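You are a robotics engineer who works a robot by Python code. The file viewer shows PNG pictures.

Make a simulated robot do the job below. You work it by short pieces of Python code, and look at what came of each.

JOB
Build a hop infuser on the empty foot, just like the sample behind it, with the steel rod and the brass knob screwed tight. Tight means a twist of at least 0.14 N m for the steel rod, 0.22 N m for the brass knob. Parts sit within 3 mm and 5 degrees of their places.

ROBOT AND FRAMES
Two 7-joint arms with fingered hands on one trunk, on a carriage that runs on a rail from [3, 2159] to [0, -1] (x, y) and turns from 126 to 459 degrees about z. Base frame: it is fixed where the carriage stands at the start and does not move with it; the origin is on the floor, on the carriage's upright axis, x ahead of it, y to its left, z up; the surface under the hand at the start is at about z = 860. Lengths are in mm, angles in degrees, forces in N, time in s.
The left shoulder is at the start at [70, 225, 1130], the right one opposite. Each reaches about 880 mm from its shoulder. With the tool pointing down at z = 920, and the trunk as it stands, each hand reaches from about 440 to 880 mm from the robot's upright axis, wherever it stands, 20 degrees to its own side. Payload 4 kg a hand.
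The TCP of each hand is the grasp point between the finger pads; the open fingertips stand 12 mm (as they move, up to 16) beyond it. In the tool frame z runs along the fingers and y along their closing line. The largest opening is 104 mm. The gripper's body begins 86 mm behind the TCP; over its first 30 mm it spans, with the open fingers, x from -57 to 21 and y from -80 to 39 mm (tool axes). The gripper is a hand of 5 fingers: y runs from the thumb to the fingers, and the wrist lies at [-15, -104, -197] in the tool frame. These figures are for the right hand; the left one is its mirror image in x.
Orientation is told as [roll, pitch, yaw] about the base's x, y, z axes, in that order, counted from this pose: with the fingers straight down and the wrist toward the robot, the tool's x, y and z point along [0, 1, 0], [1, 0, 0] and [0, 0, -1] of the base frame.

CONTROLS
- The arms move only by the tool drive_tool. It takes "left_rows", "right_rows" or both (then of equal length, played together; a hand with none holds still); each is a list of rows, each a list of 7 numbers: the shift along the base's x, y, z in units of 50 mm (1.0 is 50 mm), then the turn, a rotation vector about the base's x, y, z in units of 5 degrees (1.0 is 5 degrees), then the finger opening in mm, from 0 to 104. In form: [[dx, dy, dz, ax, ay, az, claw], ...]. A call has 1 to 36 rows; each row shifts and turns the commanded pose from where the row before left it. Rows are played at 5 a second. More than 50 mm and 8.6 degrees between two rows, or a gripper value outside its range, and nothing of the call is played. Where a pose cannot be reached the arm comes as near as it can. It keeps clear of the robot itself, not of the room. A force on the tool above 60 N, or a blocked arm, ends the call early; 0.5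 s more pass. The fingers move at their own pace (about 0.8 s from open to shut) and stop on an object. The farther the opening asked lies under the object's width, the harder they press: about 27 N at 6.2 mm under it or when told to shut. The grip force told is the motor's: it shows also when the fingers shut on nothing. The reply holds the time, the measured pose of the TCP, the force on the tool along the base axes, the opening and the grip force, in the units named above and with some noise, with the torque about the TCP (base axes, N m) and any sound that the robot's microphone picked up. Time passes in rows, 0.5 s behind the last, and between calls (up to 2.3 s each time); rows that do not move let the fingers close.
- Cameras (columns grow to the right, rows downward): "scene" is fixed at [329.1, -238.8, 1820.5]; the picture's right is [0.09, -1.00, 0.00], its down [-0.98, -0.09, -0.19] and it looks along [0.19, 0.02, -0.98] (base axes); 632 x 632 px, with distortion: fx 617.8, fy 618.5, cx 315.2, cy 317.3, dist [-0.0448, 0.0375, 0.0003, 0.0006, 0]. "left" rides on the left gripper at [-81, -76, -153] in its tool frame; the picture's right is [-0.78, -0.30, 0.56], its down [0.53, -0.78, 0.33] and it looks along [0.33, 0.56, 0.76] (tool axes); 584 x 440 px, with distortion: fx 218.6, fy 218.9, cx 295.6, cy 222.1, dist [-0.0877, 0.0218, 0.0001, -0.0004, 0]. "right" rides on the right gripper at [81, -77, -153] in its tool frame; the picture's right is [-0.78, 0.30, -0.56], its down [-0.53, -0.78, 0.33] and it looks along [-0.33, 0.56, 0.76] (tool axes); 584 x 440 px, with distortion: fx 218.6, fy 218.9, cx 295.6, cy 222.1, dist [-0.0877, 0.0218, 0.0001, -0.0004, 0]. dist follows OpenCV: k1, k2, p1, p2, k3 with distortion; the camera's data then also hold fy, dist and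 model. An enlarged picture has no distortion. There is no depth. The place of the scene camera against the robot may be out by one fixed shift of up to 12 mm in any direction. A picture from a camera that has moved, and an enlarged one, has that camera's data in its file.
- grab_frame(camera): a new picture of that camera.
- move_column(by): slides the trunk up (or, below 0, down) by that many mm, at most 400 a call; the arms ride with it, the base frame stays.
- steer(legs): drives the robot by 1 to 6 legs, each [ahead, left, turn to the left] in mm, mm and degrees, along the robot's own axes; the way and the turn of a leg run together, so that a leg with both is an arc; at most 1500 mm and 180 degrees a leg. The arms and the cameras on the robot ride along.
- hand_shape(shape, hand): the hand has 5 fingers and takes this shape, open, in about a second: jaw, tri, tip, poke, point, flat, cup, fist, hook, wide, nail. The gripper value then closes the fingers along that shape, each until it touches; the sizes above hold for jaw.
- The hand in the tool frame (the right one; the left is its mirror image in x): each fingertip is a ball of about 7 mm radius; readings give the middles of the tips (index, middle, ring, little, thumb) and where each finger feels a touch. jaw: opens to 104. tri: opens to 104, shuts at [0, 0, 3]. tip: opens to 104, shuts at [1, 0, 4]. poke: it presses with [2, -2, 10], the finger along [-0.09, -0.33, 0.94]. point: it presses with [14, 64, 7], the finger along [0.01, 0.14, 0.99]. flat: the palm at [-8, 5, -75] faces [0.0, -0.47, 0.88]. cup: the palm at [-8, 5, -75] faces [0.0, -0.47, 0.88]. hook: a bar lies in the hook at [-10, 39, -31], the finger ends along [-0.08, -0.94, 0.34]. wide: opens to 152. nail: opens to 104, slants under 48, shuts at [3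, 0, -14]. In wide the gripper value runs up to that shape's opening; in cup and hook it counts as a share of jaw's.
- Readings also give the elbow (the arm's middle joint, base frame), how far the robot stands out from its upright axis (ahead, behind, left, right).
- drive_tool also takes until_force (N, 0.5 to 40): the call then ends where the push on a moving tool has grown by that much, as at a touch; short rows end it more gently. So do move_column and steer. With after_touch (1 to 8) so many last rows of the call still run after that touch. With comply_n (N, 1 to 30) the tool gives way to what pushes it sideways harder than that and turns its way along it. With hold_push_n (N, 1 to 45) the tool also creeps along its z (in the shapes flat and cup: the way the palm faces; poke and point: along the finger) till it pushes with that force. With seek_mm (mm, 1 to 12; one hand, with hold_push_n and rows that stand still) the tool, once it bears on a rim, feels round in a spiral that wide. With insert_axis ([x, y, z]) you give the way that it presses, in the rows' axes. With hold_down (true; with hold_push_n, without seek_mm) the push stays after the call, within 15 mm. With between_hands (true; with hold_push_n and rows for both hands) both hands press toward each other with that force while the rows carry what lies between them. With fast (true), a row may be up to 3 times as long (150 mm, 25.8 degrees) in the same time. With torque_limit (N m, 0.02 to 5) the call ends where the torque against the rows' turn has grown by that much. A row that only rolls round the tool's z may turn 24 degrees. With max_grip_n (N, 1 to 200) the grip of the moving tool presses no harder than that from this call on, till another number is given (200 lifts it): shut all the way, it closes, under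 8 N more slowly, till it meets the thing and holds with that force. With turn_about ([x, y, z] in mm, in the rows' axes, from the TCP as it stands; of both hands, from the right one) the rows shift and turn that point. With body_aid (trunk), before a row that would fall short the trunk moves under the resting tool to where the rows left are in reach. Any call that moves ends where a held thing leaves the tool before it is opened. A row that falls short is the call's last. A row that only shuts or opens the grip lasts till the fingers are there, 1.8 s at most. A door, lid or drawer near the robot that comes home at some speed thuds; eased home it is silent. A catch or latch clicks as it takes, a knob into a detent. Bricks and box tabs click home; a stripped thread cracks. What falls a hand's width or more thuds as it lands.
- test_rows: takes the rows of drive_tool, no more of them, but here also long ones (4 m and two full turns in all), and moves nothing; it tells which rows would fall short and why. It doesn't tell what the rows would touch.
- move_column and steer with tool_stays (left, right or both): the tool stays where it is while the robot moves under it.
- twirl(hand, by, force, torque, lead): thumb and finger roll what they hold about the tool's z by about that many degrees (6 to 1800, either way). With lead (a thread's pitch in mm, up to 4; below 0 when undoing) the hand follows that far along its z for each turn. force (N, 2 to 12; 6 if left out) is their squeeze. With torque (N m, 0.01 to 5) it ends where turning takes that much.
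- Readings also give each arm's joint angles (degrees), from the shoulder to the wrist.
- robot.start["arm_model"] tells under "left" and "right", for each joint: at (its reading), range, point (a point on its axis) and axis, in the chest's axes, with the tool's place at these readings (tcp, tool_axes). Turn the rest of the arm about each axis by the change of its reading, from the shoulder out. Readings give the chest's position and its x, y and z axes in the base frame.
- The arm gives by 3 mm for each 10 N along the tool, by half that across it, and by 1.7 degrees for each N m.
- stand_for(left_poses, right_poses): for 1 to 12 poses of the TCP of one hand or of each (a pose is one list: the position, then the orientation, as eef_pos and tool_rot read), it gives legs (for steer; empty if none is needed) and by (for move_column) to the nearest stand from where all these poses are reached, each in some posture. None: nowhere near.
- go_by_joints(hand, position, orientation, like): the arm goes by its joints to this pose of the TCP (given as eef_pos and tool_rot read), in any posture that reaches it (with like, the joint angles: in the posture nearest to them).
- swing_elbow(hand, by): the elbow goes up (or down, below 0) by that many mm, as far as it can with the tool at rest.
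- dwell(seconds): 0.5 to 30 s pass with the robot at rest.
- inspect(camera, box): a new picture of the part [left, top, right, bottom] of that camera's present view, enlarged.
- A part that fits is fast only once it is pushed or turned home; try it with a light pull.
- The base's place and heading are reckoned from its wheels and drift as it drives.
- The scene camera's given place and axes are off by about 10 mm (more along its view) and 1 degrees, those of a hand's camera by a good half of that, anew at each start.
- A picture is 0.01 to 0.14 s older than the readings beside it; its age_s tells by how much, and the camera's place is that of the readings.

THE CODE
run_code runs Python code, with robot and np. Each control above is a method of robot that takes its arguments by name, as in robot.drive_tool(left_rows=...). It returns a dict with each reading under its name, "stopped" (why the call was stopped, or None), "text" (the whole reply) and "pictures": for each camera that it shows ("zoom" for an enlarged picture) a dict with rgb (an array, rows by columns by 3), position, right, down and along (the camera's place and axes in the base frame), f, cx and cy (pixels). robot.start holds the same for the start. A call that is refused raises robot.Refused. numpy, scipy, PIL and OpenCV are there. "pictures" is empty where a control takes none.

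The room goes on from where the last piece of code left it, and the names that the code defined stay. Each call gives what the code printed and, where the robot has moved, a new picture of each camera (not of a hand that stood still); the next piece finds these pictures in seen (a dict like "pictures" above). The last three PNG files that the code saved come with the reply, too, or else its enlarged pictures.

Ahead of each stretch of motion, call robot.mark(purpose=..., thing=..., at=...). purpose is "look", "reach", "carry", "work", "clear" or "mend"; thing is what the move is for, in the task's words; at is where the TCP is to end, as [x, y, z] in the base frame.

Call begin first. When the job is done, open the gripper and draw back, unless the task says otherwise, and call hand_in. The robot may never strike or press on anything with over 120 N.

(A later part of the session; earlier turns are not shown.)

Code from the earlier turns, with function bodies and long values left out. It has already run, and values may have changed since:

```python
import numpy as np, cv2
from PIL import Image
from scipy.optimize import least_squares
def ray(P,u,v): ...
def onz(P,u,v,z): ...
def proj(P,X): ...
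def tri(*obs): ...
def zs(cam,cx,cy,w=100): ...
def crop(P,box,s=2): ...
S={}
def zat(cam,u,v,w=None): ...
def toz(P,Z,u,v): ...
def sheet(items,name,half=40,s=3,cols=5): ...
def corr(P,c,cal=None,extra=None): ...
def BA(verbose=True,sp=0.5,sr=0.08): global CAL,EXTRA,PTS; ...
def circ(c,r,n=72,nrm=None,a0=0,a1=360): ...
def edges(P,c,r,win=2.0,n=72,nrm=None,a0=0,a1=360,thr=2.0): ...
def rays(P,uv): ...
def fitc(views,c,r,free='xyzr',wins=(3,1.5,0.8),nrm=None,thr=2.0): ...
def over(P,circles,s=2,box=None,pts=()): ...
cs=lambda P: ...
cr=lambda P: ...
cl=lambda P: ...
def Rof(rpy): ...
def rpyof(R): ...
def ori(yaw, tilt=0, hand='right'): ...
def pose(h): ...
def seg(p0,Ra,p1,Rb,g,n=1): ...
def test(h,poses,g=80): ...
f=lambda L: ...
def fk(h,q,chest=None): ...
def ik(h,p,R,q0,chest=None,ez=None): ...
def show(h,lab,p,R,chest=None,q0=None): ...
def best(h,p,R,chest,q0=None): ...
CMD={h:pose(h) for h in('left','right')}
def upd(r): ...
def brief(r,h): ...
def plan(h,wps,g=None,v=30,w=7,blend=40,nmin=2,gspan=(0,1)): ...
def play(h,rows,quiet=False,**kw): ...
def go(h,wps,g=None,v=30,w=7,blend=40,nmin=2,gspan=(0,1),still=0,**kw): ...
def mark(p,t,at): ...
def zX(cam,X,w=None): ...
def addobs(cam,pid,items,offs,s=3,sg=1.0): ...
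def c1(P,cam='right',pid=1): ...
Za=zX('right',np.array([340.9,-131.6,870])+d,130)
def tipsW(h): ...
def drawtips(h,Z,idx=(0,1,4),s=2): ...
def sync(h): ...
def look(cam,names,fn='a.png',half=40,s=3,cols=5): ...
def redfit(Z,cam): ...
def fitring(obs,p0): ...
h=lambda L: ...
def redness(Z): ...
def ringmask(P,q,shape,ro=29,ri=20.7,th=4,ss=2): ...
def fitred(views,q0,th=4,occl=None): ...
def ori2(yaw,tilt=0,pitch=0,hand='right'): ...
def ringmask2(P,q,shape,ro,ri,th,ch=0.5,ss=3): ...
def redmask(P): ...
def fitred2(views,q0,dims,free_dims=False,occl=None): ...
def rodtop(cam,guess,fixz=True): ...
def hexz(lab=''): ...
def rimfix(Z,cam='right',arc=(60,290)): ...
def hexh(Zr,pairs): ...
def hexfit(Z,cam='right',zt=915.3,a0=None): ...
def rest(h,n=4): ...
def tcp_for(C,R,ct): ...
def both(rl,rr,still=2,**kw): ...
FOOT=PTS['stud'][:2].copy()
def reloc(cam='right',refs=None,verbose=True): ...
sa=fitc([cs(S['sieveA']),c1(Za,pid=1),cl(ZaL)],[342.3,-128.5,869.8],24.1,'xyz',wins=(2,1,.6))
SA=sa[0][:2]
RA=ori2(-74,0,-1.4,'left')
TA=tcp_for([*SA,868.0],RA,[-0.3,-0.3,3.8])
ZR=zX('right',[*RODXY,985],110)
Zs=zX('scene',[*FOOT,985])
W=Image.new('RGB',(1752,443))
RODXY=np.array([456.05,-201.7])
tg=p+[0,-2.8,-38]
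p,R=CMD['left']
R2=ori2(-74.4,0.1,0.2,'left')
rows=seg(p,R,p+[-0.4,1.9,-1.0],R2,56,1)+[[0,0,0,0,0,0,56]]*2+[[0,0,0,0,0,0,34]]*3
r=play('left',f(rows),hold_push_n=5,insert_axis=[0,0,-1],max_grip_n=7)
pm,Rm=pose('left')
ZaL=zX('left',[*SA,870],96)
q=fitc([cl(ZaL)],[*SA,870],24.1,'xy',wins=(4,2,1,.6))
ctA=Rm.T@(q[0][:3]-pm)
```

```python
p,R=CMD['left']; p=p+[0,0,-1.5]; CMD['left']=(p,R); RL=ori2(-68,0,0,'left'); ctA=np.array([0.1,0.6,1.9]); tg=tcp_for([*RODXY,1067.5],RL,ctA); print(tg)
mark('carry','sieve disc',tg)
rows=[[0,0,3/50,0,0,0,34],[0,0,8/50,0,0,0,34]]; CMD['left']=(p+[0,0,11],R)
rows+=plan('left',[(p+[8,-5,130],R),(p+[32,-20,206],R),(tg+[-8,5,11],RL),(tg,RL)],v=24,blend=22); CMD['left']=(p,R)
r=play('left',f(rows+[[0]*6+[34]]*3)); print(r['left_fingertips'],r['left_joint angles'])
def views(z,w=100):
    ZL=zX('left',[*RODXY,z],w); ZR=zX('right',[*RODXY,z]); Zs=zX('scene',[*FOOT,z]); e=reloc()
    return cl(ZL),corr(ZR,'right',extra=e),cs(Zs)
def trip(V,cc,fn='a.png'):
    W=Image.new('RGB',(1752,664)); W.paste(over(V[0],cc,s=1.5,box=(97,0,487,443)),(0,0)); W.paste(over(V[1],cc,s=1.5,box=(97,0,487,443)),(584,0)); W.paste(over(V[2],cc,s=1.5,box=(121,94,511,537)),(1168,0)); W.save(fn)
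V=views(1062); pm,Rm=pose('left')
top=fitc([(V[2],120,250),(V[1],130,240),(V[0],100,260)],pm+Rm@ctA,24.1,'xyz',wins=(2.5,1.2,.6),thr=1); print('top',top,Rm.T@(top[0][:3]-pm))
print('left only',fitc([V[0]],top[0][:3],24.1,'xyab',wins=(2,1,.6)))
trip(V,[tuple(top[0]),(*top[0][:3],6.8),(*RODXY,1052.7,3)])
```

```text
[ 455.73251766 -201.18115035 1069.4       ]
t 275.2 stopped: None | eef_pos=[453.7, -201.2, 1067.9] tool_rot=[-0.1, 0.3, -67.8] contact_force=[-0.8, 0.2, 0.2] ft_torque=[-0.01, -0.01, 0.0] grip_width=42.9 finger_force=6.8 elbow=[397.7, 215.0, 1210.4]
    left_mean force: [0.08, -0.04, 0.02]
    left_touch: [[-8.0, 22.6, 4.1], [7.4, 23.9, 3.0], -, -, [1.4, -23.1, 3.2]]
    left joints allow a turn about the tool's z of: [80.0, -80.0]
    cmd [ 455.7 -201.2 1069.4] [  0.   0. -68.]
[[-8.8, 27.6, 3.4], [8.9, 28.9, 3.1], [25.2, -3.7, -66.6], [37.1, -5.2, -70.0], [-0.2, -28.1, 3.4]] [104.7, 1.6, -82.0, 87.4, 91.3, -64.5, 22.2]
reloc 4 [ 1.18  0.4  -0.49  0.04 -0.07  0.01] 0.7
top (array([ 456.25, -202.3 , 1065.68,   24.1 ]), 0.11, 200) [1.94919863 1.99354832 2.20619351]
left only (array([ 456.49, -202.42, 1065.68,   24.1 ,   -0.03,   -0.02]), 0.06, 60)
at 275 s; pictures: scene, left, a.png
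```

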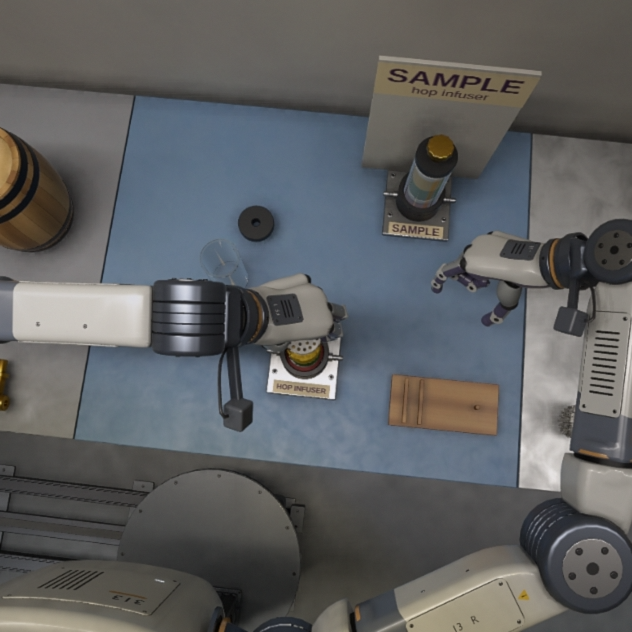

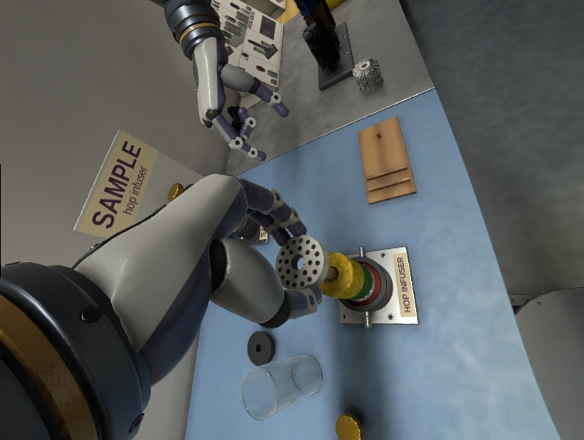

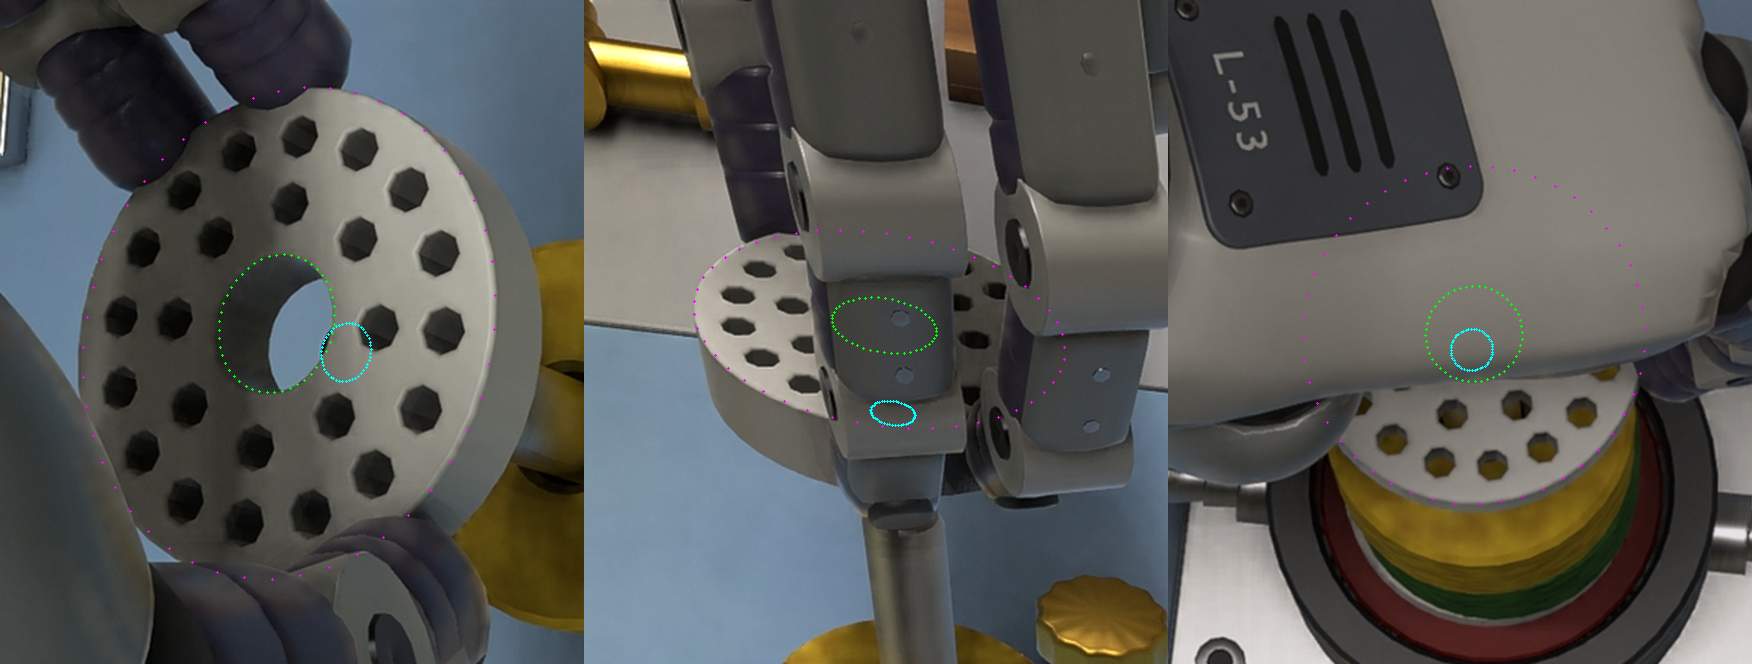

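```python
p,R=CMD['left']; mark('carry','sieve disc',p+[-0.3,0.6,-54]); g=34
rows=[[-0.3/50,0.6/50,-1/50,0,0,0,g]]+[[0,0,-4/50,0,0,0,g]]*11+[[0,0,-2/50,0,0,0,g]]*8
r=play('left',f(rows),until_force=4); print(r['left_fingertips'])
V=views(1010); pm,Rm=pose('left')
top=fitc([(V[2],120,250),(V[1],130,240),(V[0],100,260)],[*RODXY,pm[2]-2],24.1,'xyz',wins=(2.5,1.2,.6),thr=1); print('top',top,Rm.T@(top[0][:3]-pm))
trip(V,[tuple(top[0])])
```

```text
t 279.7 stopped: stopped in row 20 (left hand): the force on the tool changed by as much as was asked; the commanded pose now lies on the row's line, as far along as the tool got | eef_pos=[453.4, -199.5, 1014.7] tool_rot=[0.0, 0.3, -67.8] contact_force=[0.3, -0.6, 1.1] ft_torque=[-0.03, 0.0, -0.02] grip_width=43.2 finger_force=7.2 elbow=[403.0, 219.5, 1186.4]
    left_touch: [[-7.8, 23.2, 4.1], [7.3, 23.9, 3.2], -, -, [0.8, -23.5, 3.4]]
    left joints allow a turn about the tool's z of: [90.0, -90.0]
    stopped in row 20 (left hand): the force on the tool changed by as much as was asked; the commanded pose now lies on the row's line, as far along as the tool got
    cmd [ 453.4 -199.5 1014.7] [ -0.    0.3 -67.8]
[[-8.8, 27.6, 3.4], [8.9, 28.9, 3.1], [25.2, -3.7, -66.6], [37.1, -5.2, -70.0], [-0.2, -28.1, 3.4]]
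reloc 4 [ 1.25  0.49 -0.56  0.04 -0.07  0.01] 0.7
top (array([ 455.96, -201.07, 1011.73,   24.1 ]), 0.12, 180) [1.77701866 2.43640686 2.9572836 ]
at 280 s; pictures: scene, left, a.png
```

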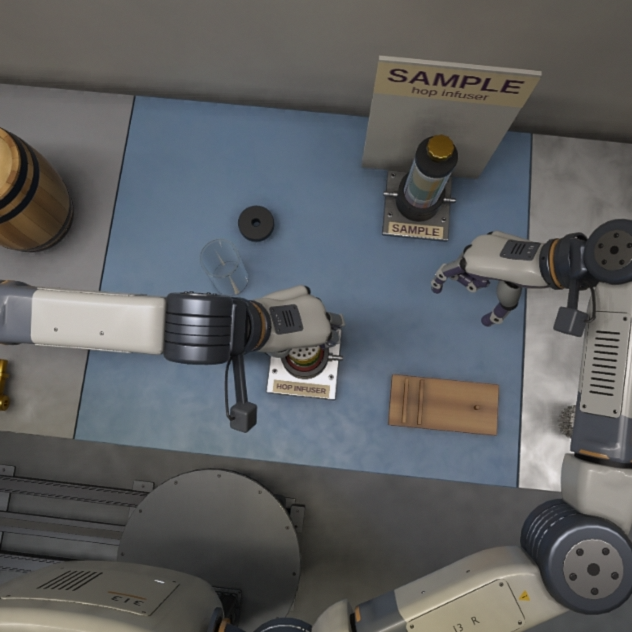

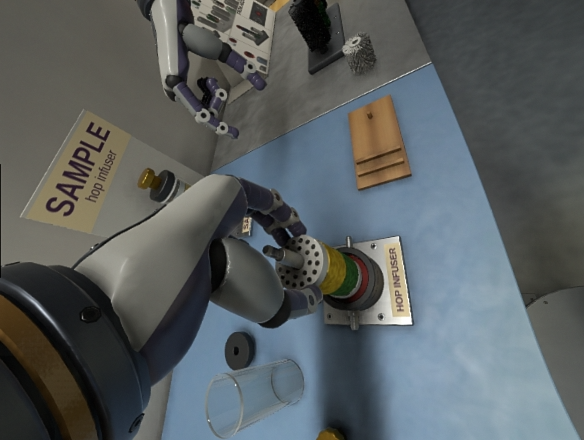

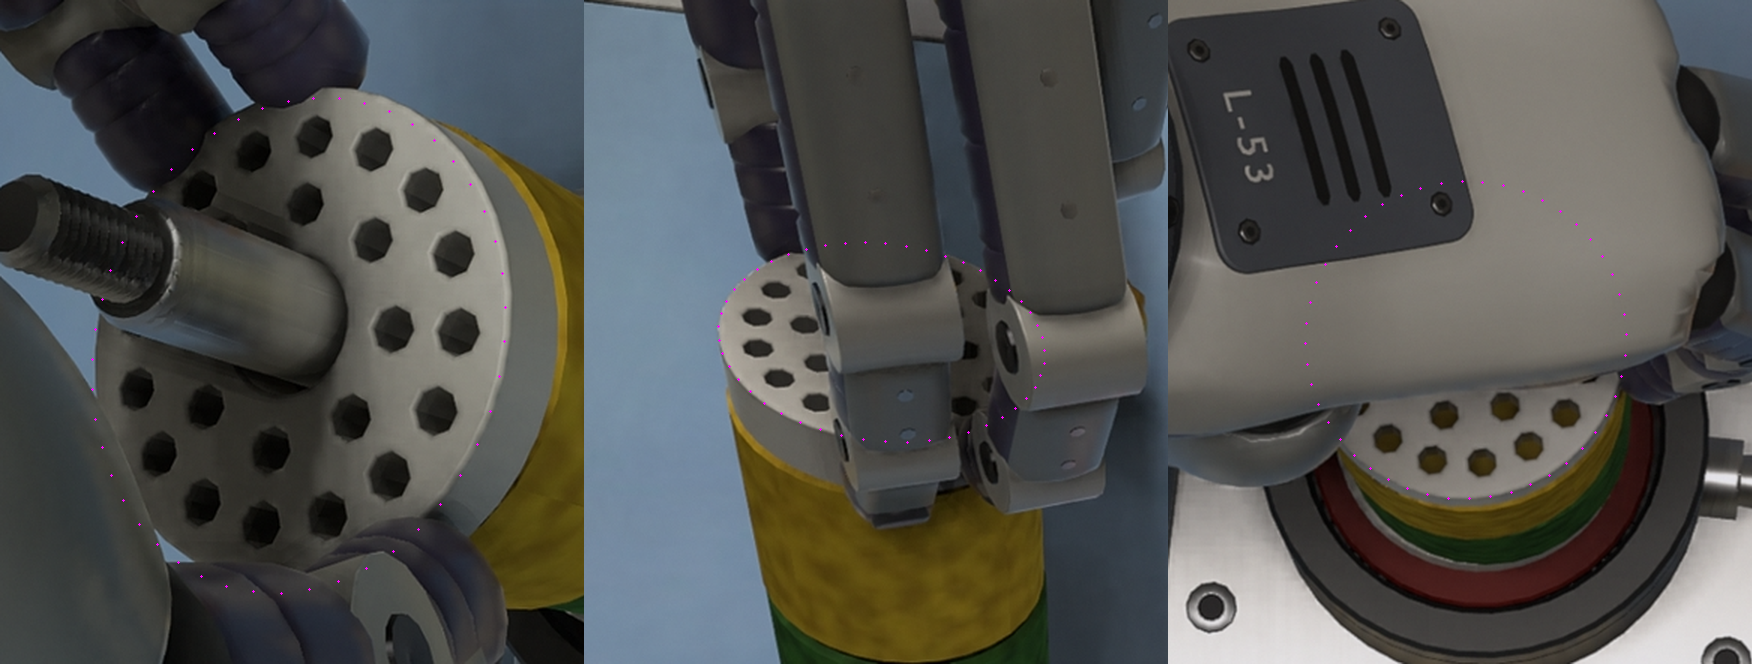

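```python
GL=np.array([571.4,-66.0]); RGl=ori2(-54,0,-0.9,'left'); TGl=tcp_for([*GL,963.0],RGl,[0,0.3,3.7]); print(TGl)
p,R=CMD['left']; mark('clear','sieve disc',p+[0,0,58])
r=play('left',f([[0.1/50,-0.5/50,0.2/50,0,0,0,34],[0,0,0,0,0,0,52],[0,0,2/50,0,0,0,62]]),quiet=True); print(r['stopped'])
p,R=CMD['left']
mark('reach','glass tube',TGl)
r=go('left',[(p+[0,0,58],R),(p+[50,58,62],ori2(-62,0,-.5,'left')),(TGl+[0,0,62],RGl),(TGl+[0,0,26],RGl),(TGl,RGl)],g=78,v=22,blend=18,gspan=(0,.5),still=2); print(r['left_fingertips'])
ZL=zX('left',[*GL,970],110); ZR=zX('right',[*GL,930]); pm,Rm=pose('left')
q=fitc([cl(ZL)],[*GL,979],29.15,'xy',wins=(3,1.5,.6),thr=.8); print(q,Rm.T@(q[0][:3]-[0,0,16]-pm))
Zs=zX('scene',[*FOOT,1000]); print('sieve',fitc([cs(Zs)],[*RODXY,1011.5],24.1,'xy',wins=(2,1,.6)))
W=Image.new('RGB',(1752,443)); W.paste(over(cl(ZL),[tuple(q[0])],s=1),(0,0)); W.paste(Image.fromarray(ZR['rgb']),(584,0)); W.paste(Image.fromarray(Zs['rgb']).crop((24,94,608,537)),(1168,0)); W.save('a.png')
```

```text
[571.18952582 -65.71030714 966.69483134]
None
t 285.3 stopped: None | eef_pos=[571.7, -65.4, 966.1] tool_rot=[-0.2, -0.9, -54.1] contact_force=[0.1, -0.4, 0.0] ft_torque=[0.01, 0.02, 0.02] grip_width=77.2 finger_force=0.1 elbow=[394.6, 324.1, 1148.5]
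    left_mean force: [-0.04, 0.2, -0.17]
    left joints allow a turn about the tool's z of: [100.0, -150.0]
    cmd [571.2 -65.7 966.7] [ -0.   -0.9 -54. ]
[[-9.5, 45.8, 3.6], [8.6, 45.2, 2.7], [24.9, -6.6, -55.4], [35.6, -8.1, -62.0], [0.4, -47.7, 3.1]]
(array([571.3 , -67.05, 979.  ,  29.15]), 0.06, 64) [-1.28064307  1.05319113  3.12141663]
sieve (array([ 456.24, -200.9 , 1011.5 ,   24.1 ]), 0.07, 69)
at 285 s; pictures: scene, left, a.png
```

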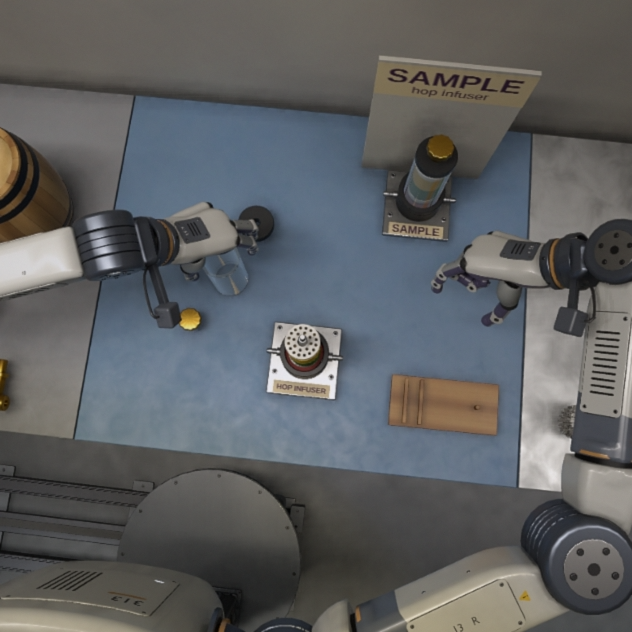

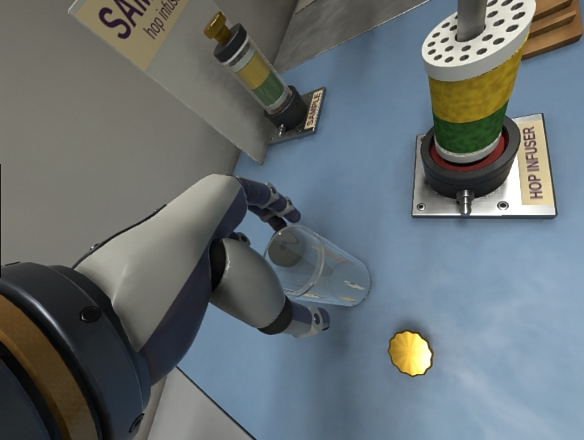

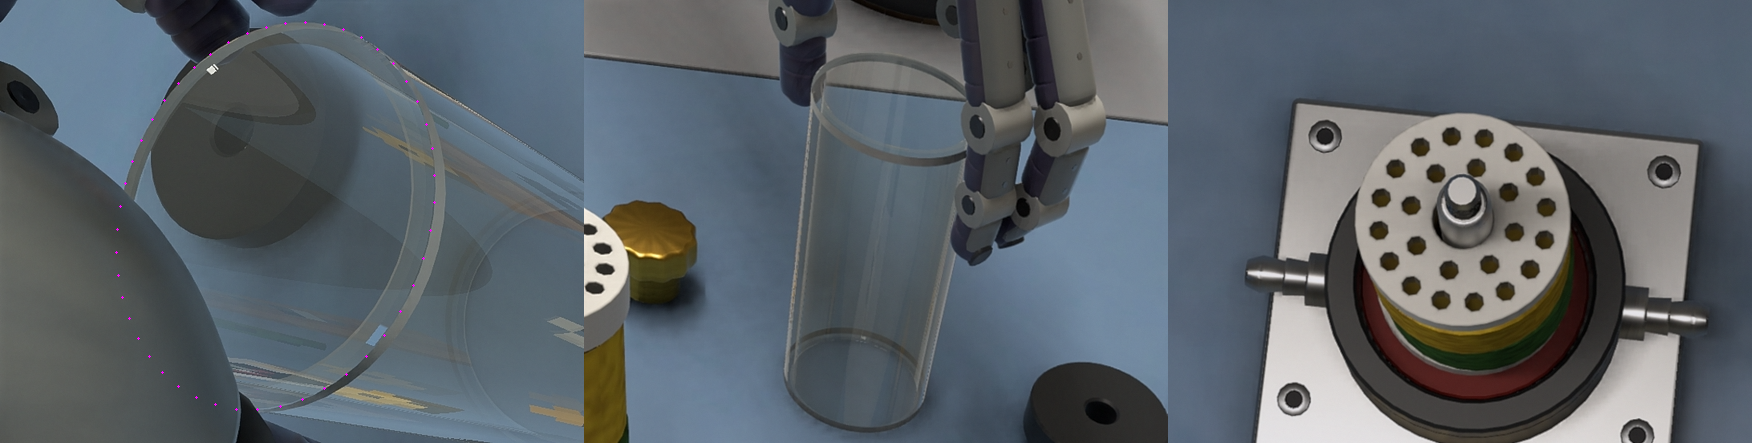

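```python
p,R=CMD['left']; d=R@[-0.9,0.9,0]; mark('reach','glass tube',p+d)
r=play('left',f([[*(d/50),0,0,0,68],[0,0,0,0,0,0,62],[0,0,0,0,0,0,44],[0,0,0,0,0,0,44],[0,0,0,0,0,0,44],[0,0,0,0,0,0,44]]),max_grip_n=11); print(r['left_fingertips'])
ZL=zX('left',[*GL,940],130); ZR=zX('right',[*GL,930]); Zs=zX('scene',[*GL,900]); pm,Rm=pose('left'); e=reloc()
PR=corr(ZR,'right',extra=e)
top=fitc([cl(ZL),(PR,120,270)],[*GL,979],29.15,'xy',wins=(2,1,.6),thr=.8); bot=fitc([(cs(Zs),100,260),(PR,180,360)],[*GL,861],29.15,'xy',wins=(2,1,.6),thr=.8); print(top,bot,Rm.T@(top[0][:3]-pm))
W=Image.new('RGB',(1752,443)); cc=[tuple(top[0]),tuple(bot[0])]; W.paste(over(cl(ZL),cc,s=1),(0,0)); W.paste(over(PR,cc,s=1),(584,0)); W.paste(over(cs(Zs),cc,s=1,box=(24,94,608,537)),(1168,0)); W.save('a.png')
```

```text
t 287.9 stopped: None | eef_pos=[572.4, -68.8, 965.3] tool_rot=[-0.2, -0.9, -54.1] contact_force=[-0.6, -0.4, -0.2] ft_torque=[0.0, -0.01, 0.01] grip_width=49.9 finger_force=10.9 elbow=[396.3, 320.7, 1144.0]
    left_mean force: [-0.17, -0.11, 0.12]
    left_touch: [[-7.7, 26.6, 4.4], [7.5, 27.2, 3.6], -, -, [0.3, -28.9, 2.6]]
    left joints allow a turn about the tool's z of: [100.0, -140.0]
    cmd [571.  -67.  966.7] [ -0.   -0.9 -54. ]
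[[-9.5, 32.2, 4.8], [8.3, 33.7, 3.8], [25.1, -6.4, -63.9], [35.8, -7.1, -68.9], [-0.2, -34.0, 3.5]]
reloc 4 [ 1.16  0.51 -0.61  0.05 -0.07 -0.  ] 0.9
(array([571.6 , -66.92, 979.  ,  29.15]), 0.3, 101) (array([573.19, -67.76, 861.  ,  29.15]), 0.16, 132) [  0.40641871  -1.77654018 -13.73110079]
at 288 s; pictures: scene, left, a.png
```

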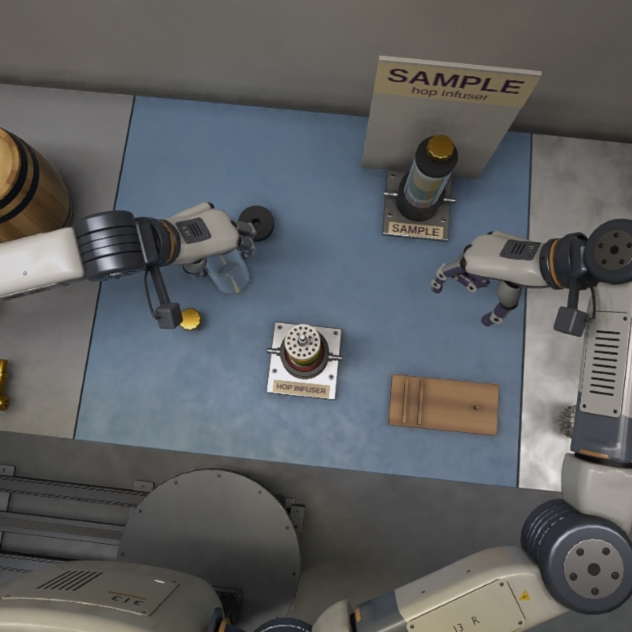

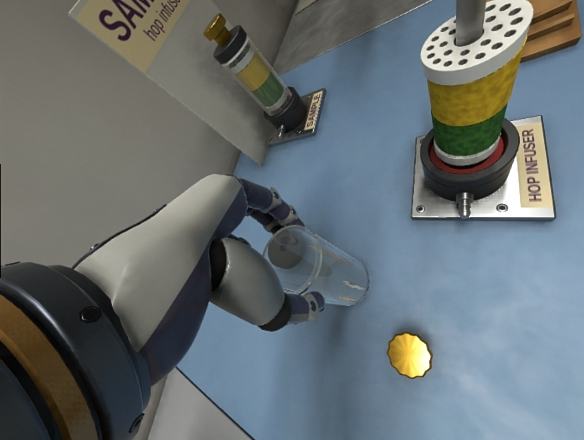

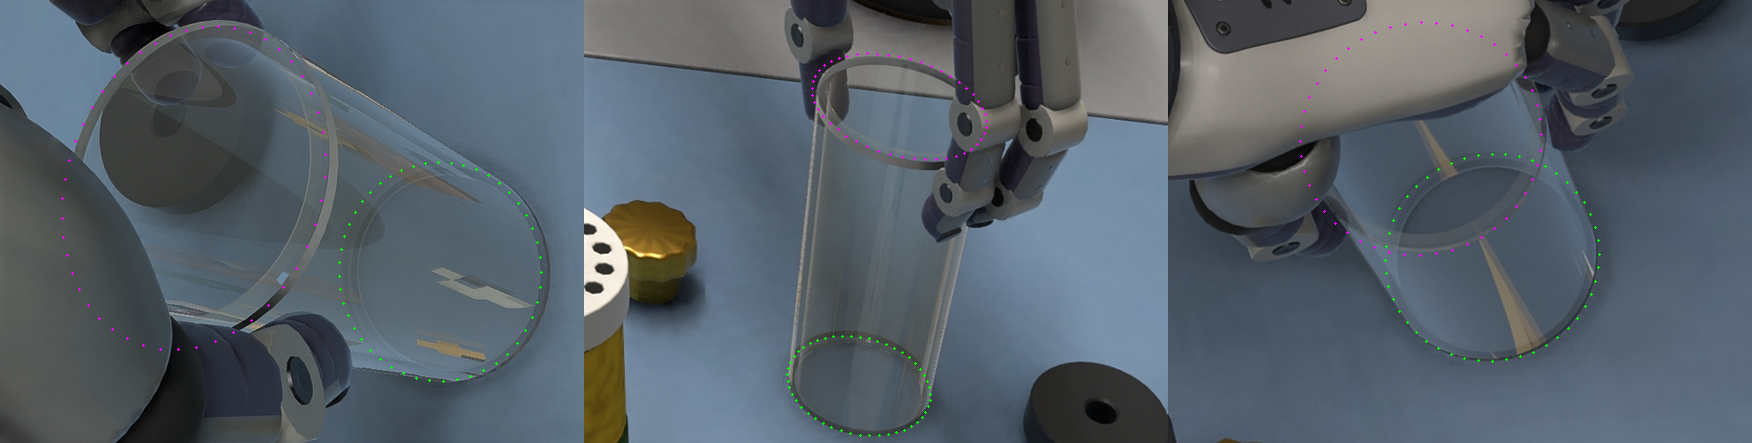

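```python
sync('left'); p,R=CMD['left']; RL=ori2(-64,0,-0.9,'left'); tg=np.array([*RODXY,1126.5])
mark('carry','glass tube',tg)
r=go('left',[(p+[0,0,18],R)],v=7,quiet=True); brief(r,'left')
if not r['stopped'] and r['left_grip_width']>47:
    p,R=CMD['left']
    rows=plan('left',[(p+[-18,-22,120],R),(p+[-52,-60,196],ori2(-60,0,-.9,'left')),(tg+[3,4,52],RL),(tg+[0,0,30],RL),(tg,RL)],v=22,blend=18)
    print(robot.test_rows(left_rows=f(rows))['text'])
    r=play('left',f(rows+[[0]*6+[44]]*3)); print(r['left_fingertips'],r['left_joint angles'])
    V=views(1020); VT=views(1138); pm,Rm=pose('left')
    trip(V,[(*RODXY,1021,28.8),(*RODXY,1011.7,24.1)]); trip(VT,[(*RODXY,1139,28.8)],'b.png')
```

```text
t 289.4 stopped: None | eef_pos=[571.5, -67.5, 983.3] tool_rot=[-0.2, -0.9, -54.1] contact_force=[0.3, -0.2, -0.4] ft_torque=[0.01, -0.02, -0.02] grip_width=49.9 finger_force=11.2 elbow=[395.2, 324.3, 1154.6]
    left_touch: [[-8.1, 26.7, 4.2], [7.9, 27.4, 3.1], -, -, [1.1, -29.5, 2.8]]
    left joints allow a turn about the tool's z of: [100.0, -140.0]
every row is in reach
left fingertips at the last pose, as now bent (base frame): [[462.0, -233.0, 1123.0], [478.0, -226.0, 1123.0], [475.0, -184.0, 1192.0], [486.0, -178.0, 1197.0], [441.0, -170.0, 1123.0]]
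t 293.8 stopped: None | eef_pos=[455.2, -200.9, 1126.4] tool_rot=[0.1, -0.8, -63.6] contact_force=[-0.4, -0.4, -1.2] ft_torque=[-0.02, 0.0, 0.0] grip_width=49.9 finger_force=11.0 elbow=[388.5, 214.9, 1243.4]
    left_mean force: [-0.37, -0.04, -0.61]
    left_touch: [[-6.3, 26.9, 3.2], [8.5, 28.3, 3.9], -, -, [-0.1, -29.2, 2.5]]
    left joints allow a turn about the tool's z of: [80.0, -70.0]
    cmd [ 456.1 -201.7 1126.5] [  0.   -0.9 -64. ]
[[-9.5, 32.2, 4.8], [8.8, 31.6, 3.8], [24.5, -5.3, -66.2], [36.4, -5.2, -70.9], [-0.2, -34.0, 3.5]] [110.0, 1.0, -78.8, 84.4, 93.7, -68.3, 25.2]
reloc 4 [ 1.18  0.47 -0.51  0.05 -0.08 -0.  ] 0.8
reloc 4 [ 1.19  0.48 -0.51  0.05 -0.08 -0.  ] 0.8
at 294 s; pictures: scene, left, a.png, b.png
```

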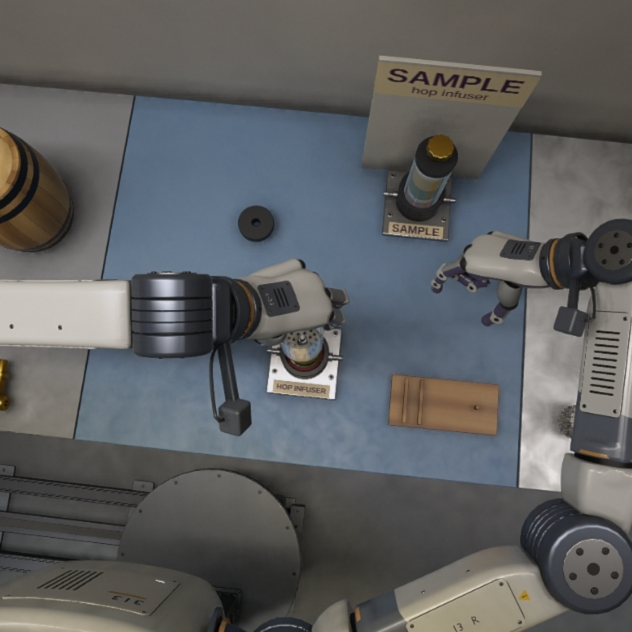

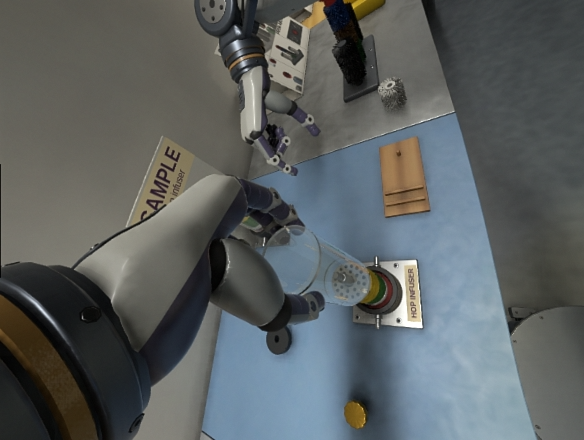

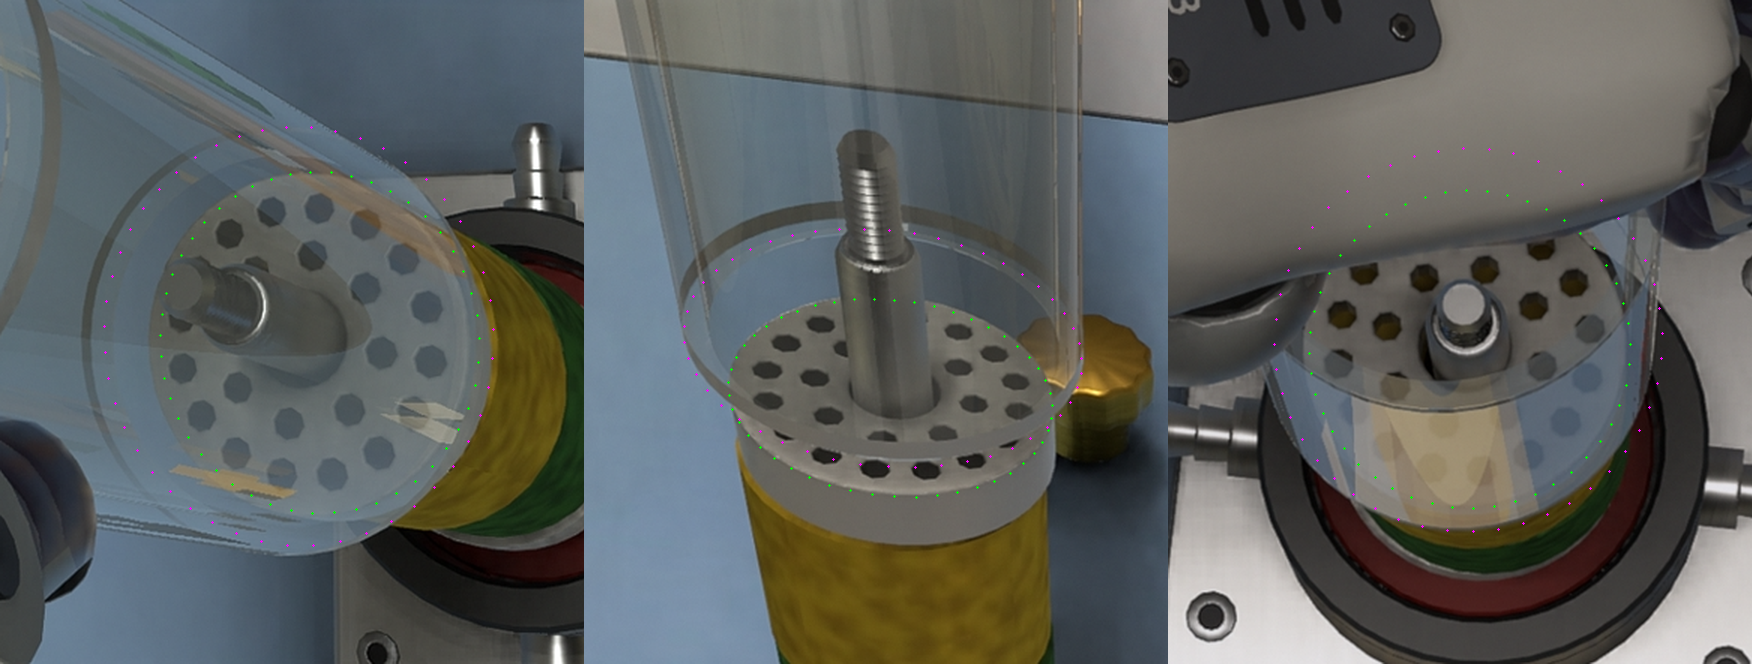

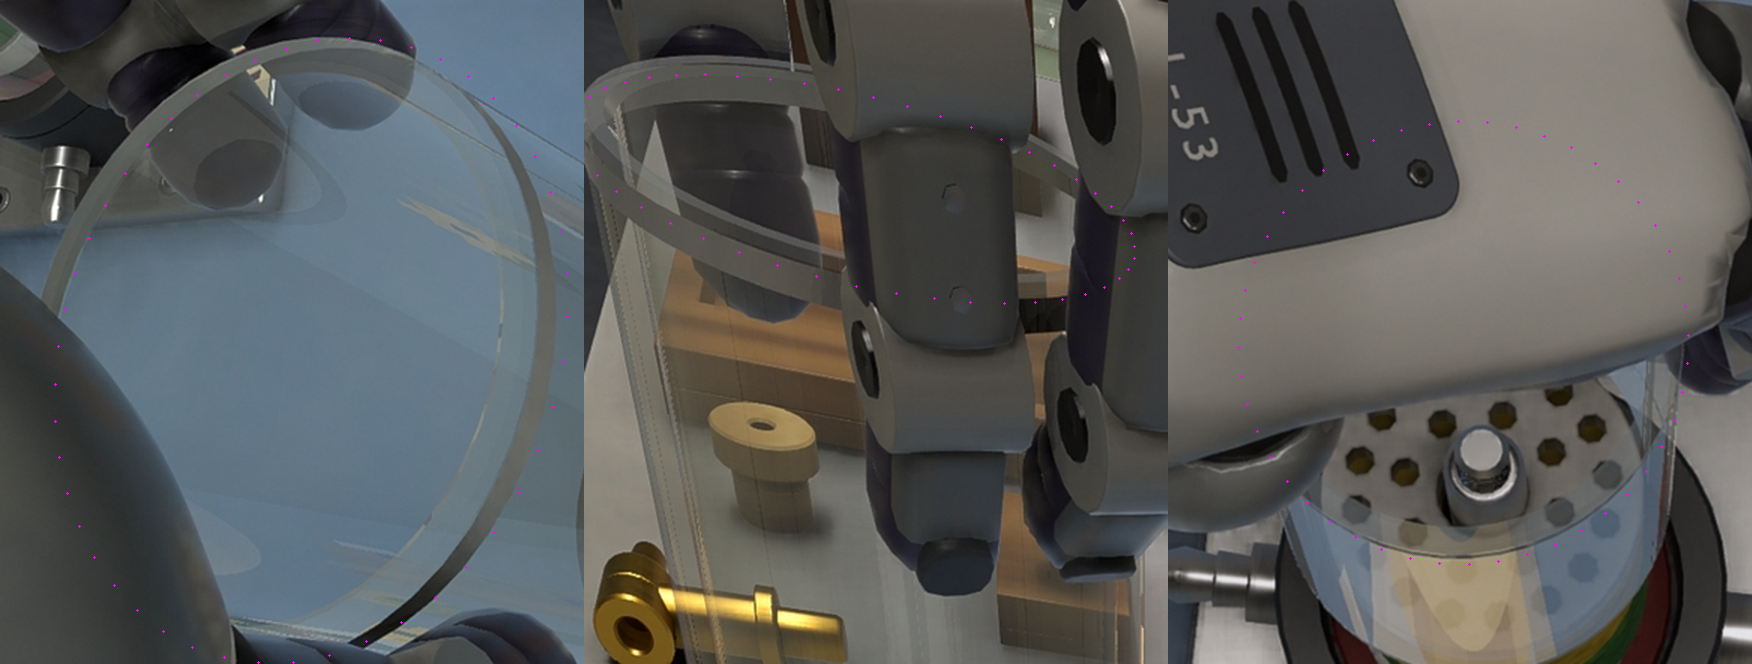

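```python
def pp(k,L):
    ox,oy=[(97,0),(97,0),(121,94)][k]; return [((u-584*k+.5)/1.5-.5+ox,(v+.5)/1.5-.5+oy) for u,v in L]
def fitpts(obs,p0,r0):
    E=[rays(P,np.array(uv,float)) for P,uv in obs]
    res=lambda q:np.concatenate([np.linalg.norm(o+D*((q[2]-o[2])/D[:,2])[:,None]-q[:3],axis=1)-q[3] for o,D in E])
    s=least_squares(res,[*p0,r0],loss='soft_l1',f_scale=.3); return s.x.round(2),s.fun.round(1)
# tie the left view to the sieve top seen in it
sv=fitc([V[2],V[1]],[*RODXY,1011.5],24.1,'xyz',wins=(1.5,.6),thr=1); svl=fitc([V[0]],sv[0][:3],24.1,'xy',wins=(1.5,.6),thr=.8); print(sv,svl)
def shift(P,d): Q=dict(P); Q['position']=P['position']+np.r_[d,0]; return Q
dL=sv[0][:2]-svl[0][:2]; PLb,PLt=shift(V[0],dL),shift(VT[0],dL)
b,e=fitpts([(PLb,pp(0,[(83,335),(102,245),(150,174),(195,142),(488,335),(440,490)])),(V[1],pp(1,[(815,202),(1000,232),(700,252),(678,300),(1083,355)])),(V[2],pp(2,[(1470,529),(1300,455)]))],[*RODXY,1024],28.8); print(b,e)
b2=fitc([(PLb,-70,70),(V[1],20,170),(V[2],130,230)],b[:3],b[3],'xyzr',wins=(.6,.4),thr=.8); print('bottom',b2)
t,e=fitpts([(PLt,pp(0,[(553,320),(530,190),(478,103),(515,490),(430,603)])),(VT[1],pp(1,[(660,235),(740,272),(830,301),(584,150)])),(VT[2],pp(2,[(1470,557),(1380,543),(1600,515)]))],[*RODXY,1138],28.8); print(t,e)
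t2=fitc([(PLt,130,250),(VT[1],190,250),(VT[2],150,220)],t[:3],b2[0][3],'xyz',wins=(.6,.4),thr=.8); print('top',t2)
trip((PLb,V[1],V[2]),[tuple(b2[0])]); trip((PLt,VT[1],VT[2]),[tuple(t2[0])],'b.png')
```

```text
(array([ 456.25, -200.87, 1011.51,   24.1 ]), 0.16, 120) (array([ 456.87, -200.68, 1011.51,   24.1 ]), 0.27, 51)
[ 456.31 -200.63 1024.62   29.74] [-0.2 -0.   0.3  0.4  0.3  0.6  0.   0.1 -0.3 -0.5 -0.6 -0.4  0.1]
bottom (array([ 456.47, -200.66, 1024.72,   29.57]), 0.1, 171)
[ 457.69 -201.57 1137.29   29.29] [-0.5 -0.6 -0.2 -0.  -0.   0.3  0.  -0.1  0.2  0.1  0.2  0.3]
top (array([ 457.7 , -200.79, 1136.62,   29.57]), 0.07, 171)
at 294 s; pictures: a.png, b.png
```

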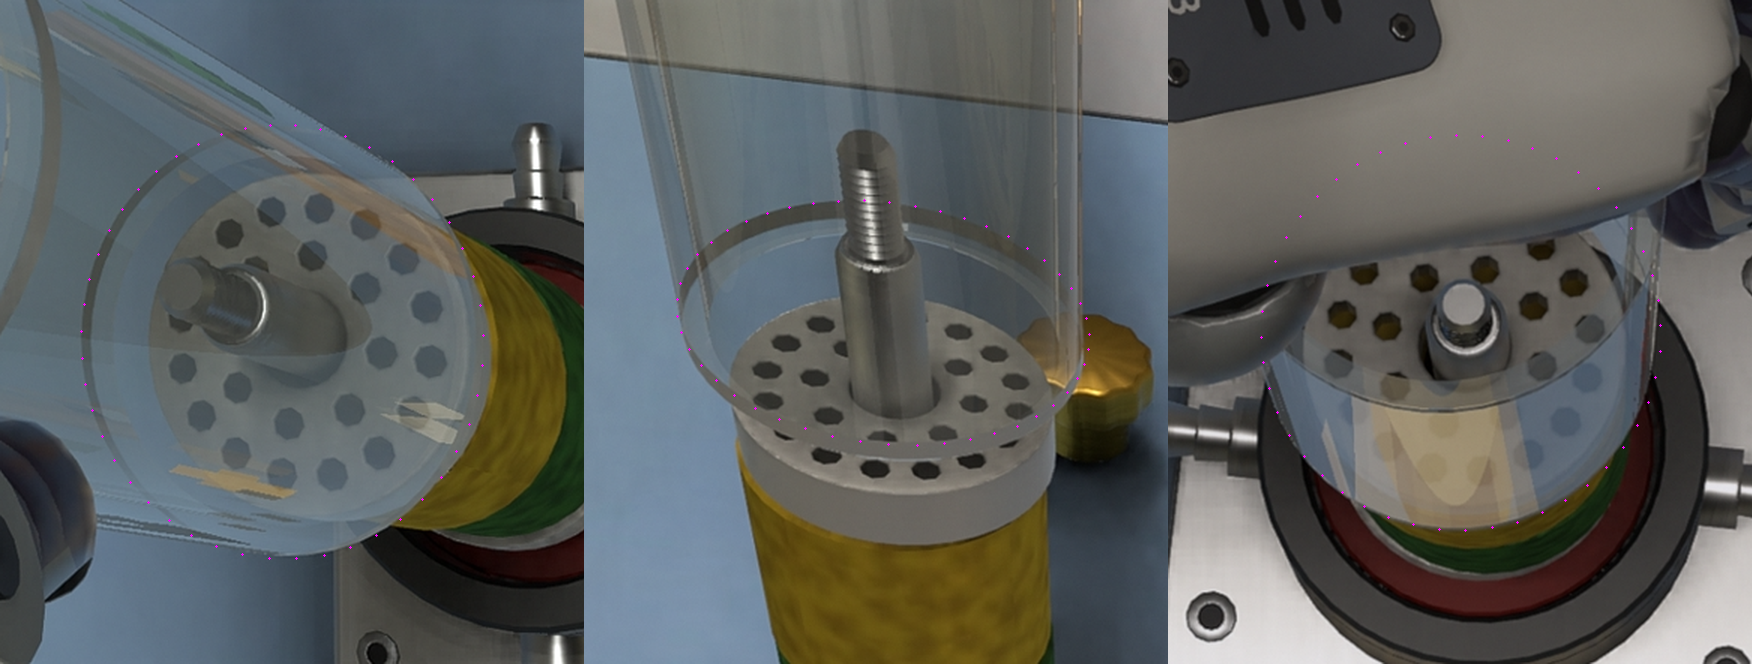

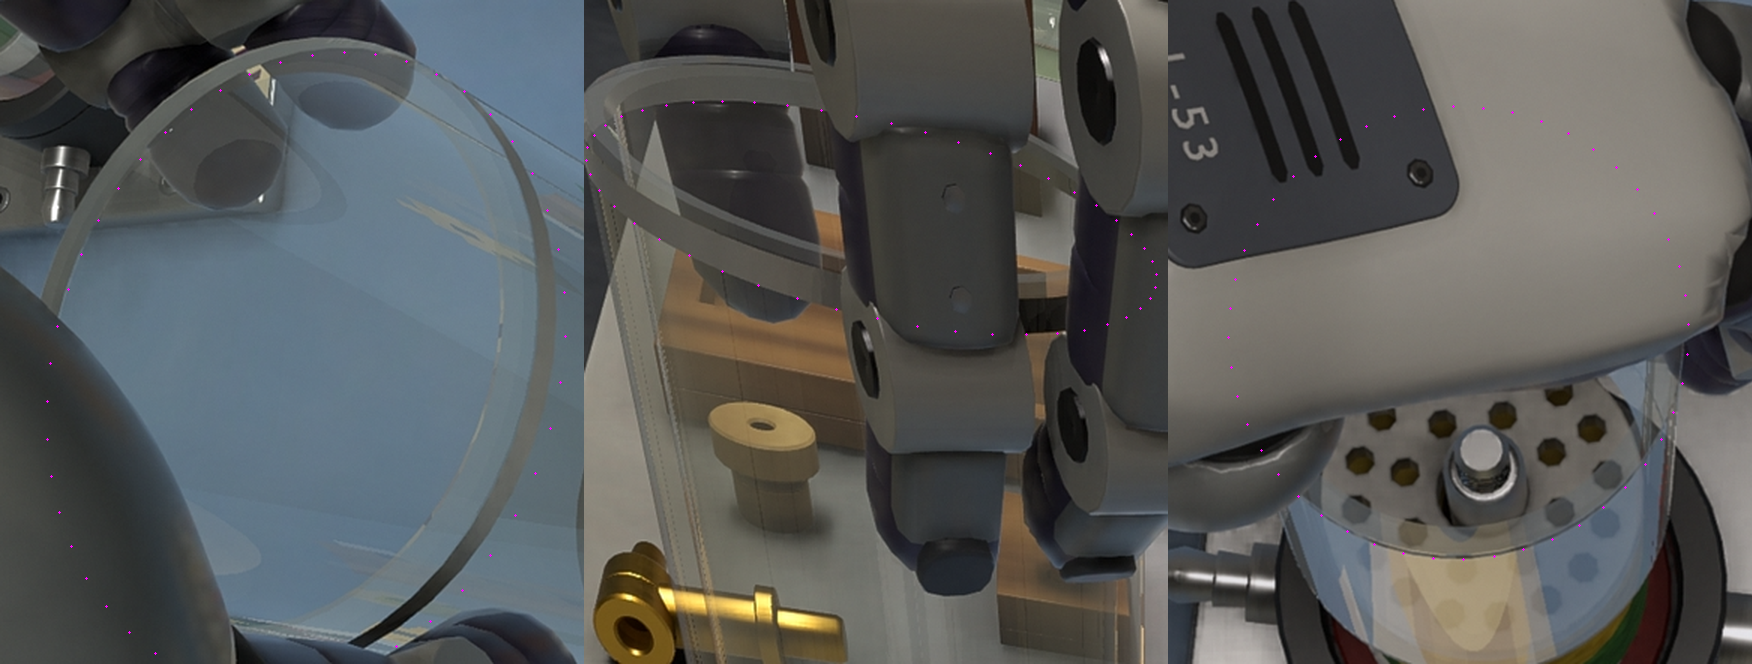

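```python
p,R=CMD['left']; mark('carry','glass tube',p+[-1.1,-0.5,-107]); g=44
rows=[[-1.1/50,-0.5/50,-2/50,0,-0.12,0,g]]+[[0,0,-4/50,0,0,0,g]]*4+[[0,0,-5/50,0,0,0,g]]*17+[[0,0,-2/50,0,0,0,g]]*2
r=play('left',f(rows),until_force=4); print(r['left_fingertips'])
V=views(915); pm,Rm=pose('left'); zb=pm[2]-104
Pl,q=rimfix(zX('left',[*FOOT,915],100),'left',(110,250)); print(q); V=(Pl,V[1],V[2])
b2=fitc([(V[0],130,230),(V[1],170,370),(V[2],120,240)],[*RODXY,zb+2.2],29.4,'xy',wins=(1.5,.6),thr=.6); print('bottom',b2)
trip(V,[tuple(b2[0]),(*FOOT,911.5,30.5)])
```

```text
t 299.1 stopped: None | eef_pos=[455.0, -202.2, 1019.1] tool_rot=[0.8, -1.1, -63.7] contact_force=[-0.2, 0.4, -1.1] ft_torque=[-0.02, -0.02, 0.0] grip_width=49.9 finger_force=10.6 elbow=[402.4, 222.2, 1199.9]
    left_touch: [[-6.7, 26.4, 4.5], [8.3, 28.7, 3.8], -, -, [1.2, -29.2, 3.2]]
    left joints allow a turn about the tool's z of: [90.0, -80.0]
    cmd [ 455.  -202.2 1019.5] [  0.5  -1.2 -64. ]
[[-9.5, 32.2, 4.8], [8.8, 31.6, 3.8], [24.5, -5.3, -66.2], [36.4, -5.2, -70.9], [-0.2, -34.0, 3.5]]
reloc 4 [ 1.24  0.55 -0.4   0.05 -0.06 -0.01] 0.6
(array([ 456.24, -202.18,  911.1 ,   30.54]), 0.03, 72)
bottom (array([ 457.44, -201.4 ,  917.3 ,   29.4 ]), 0.14, 188)
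at 299 s; pictures: scene, left, a.png
```

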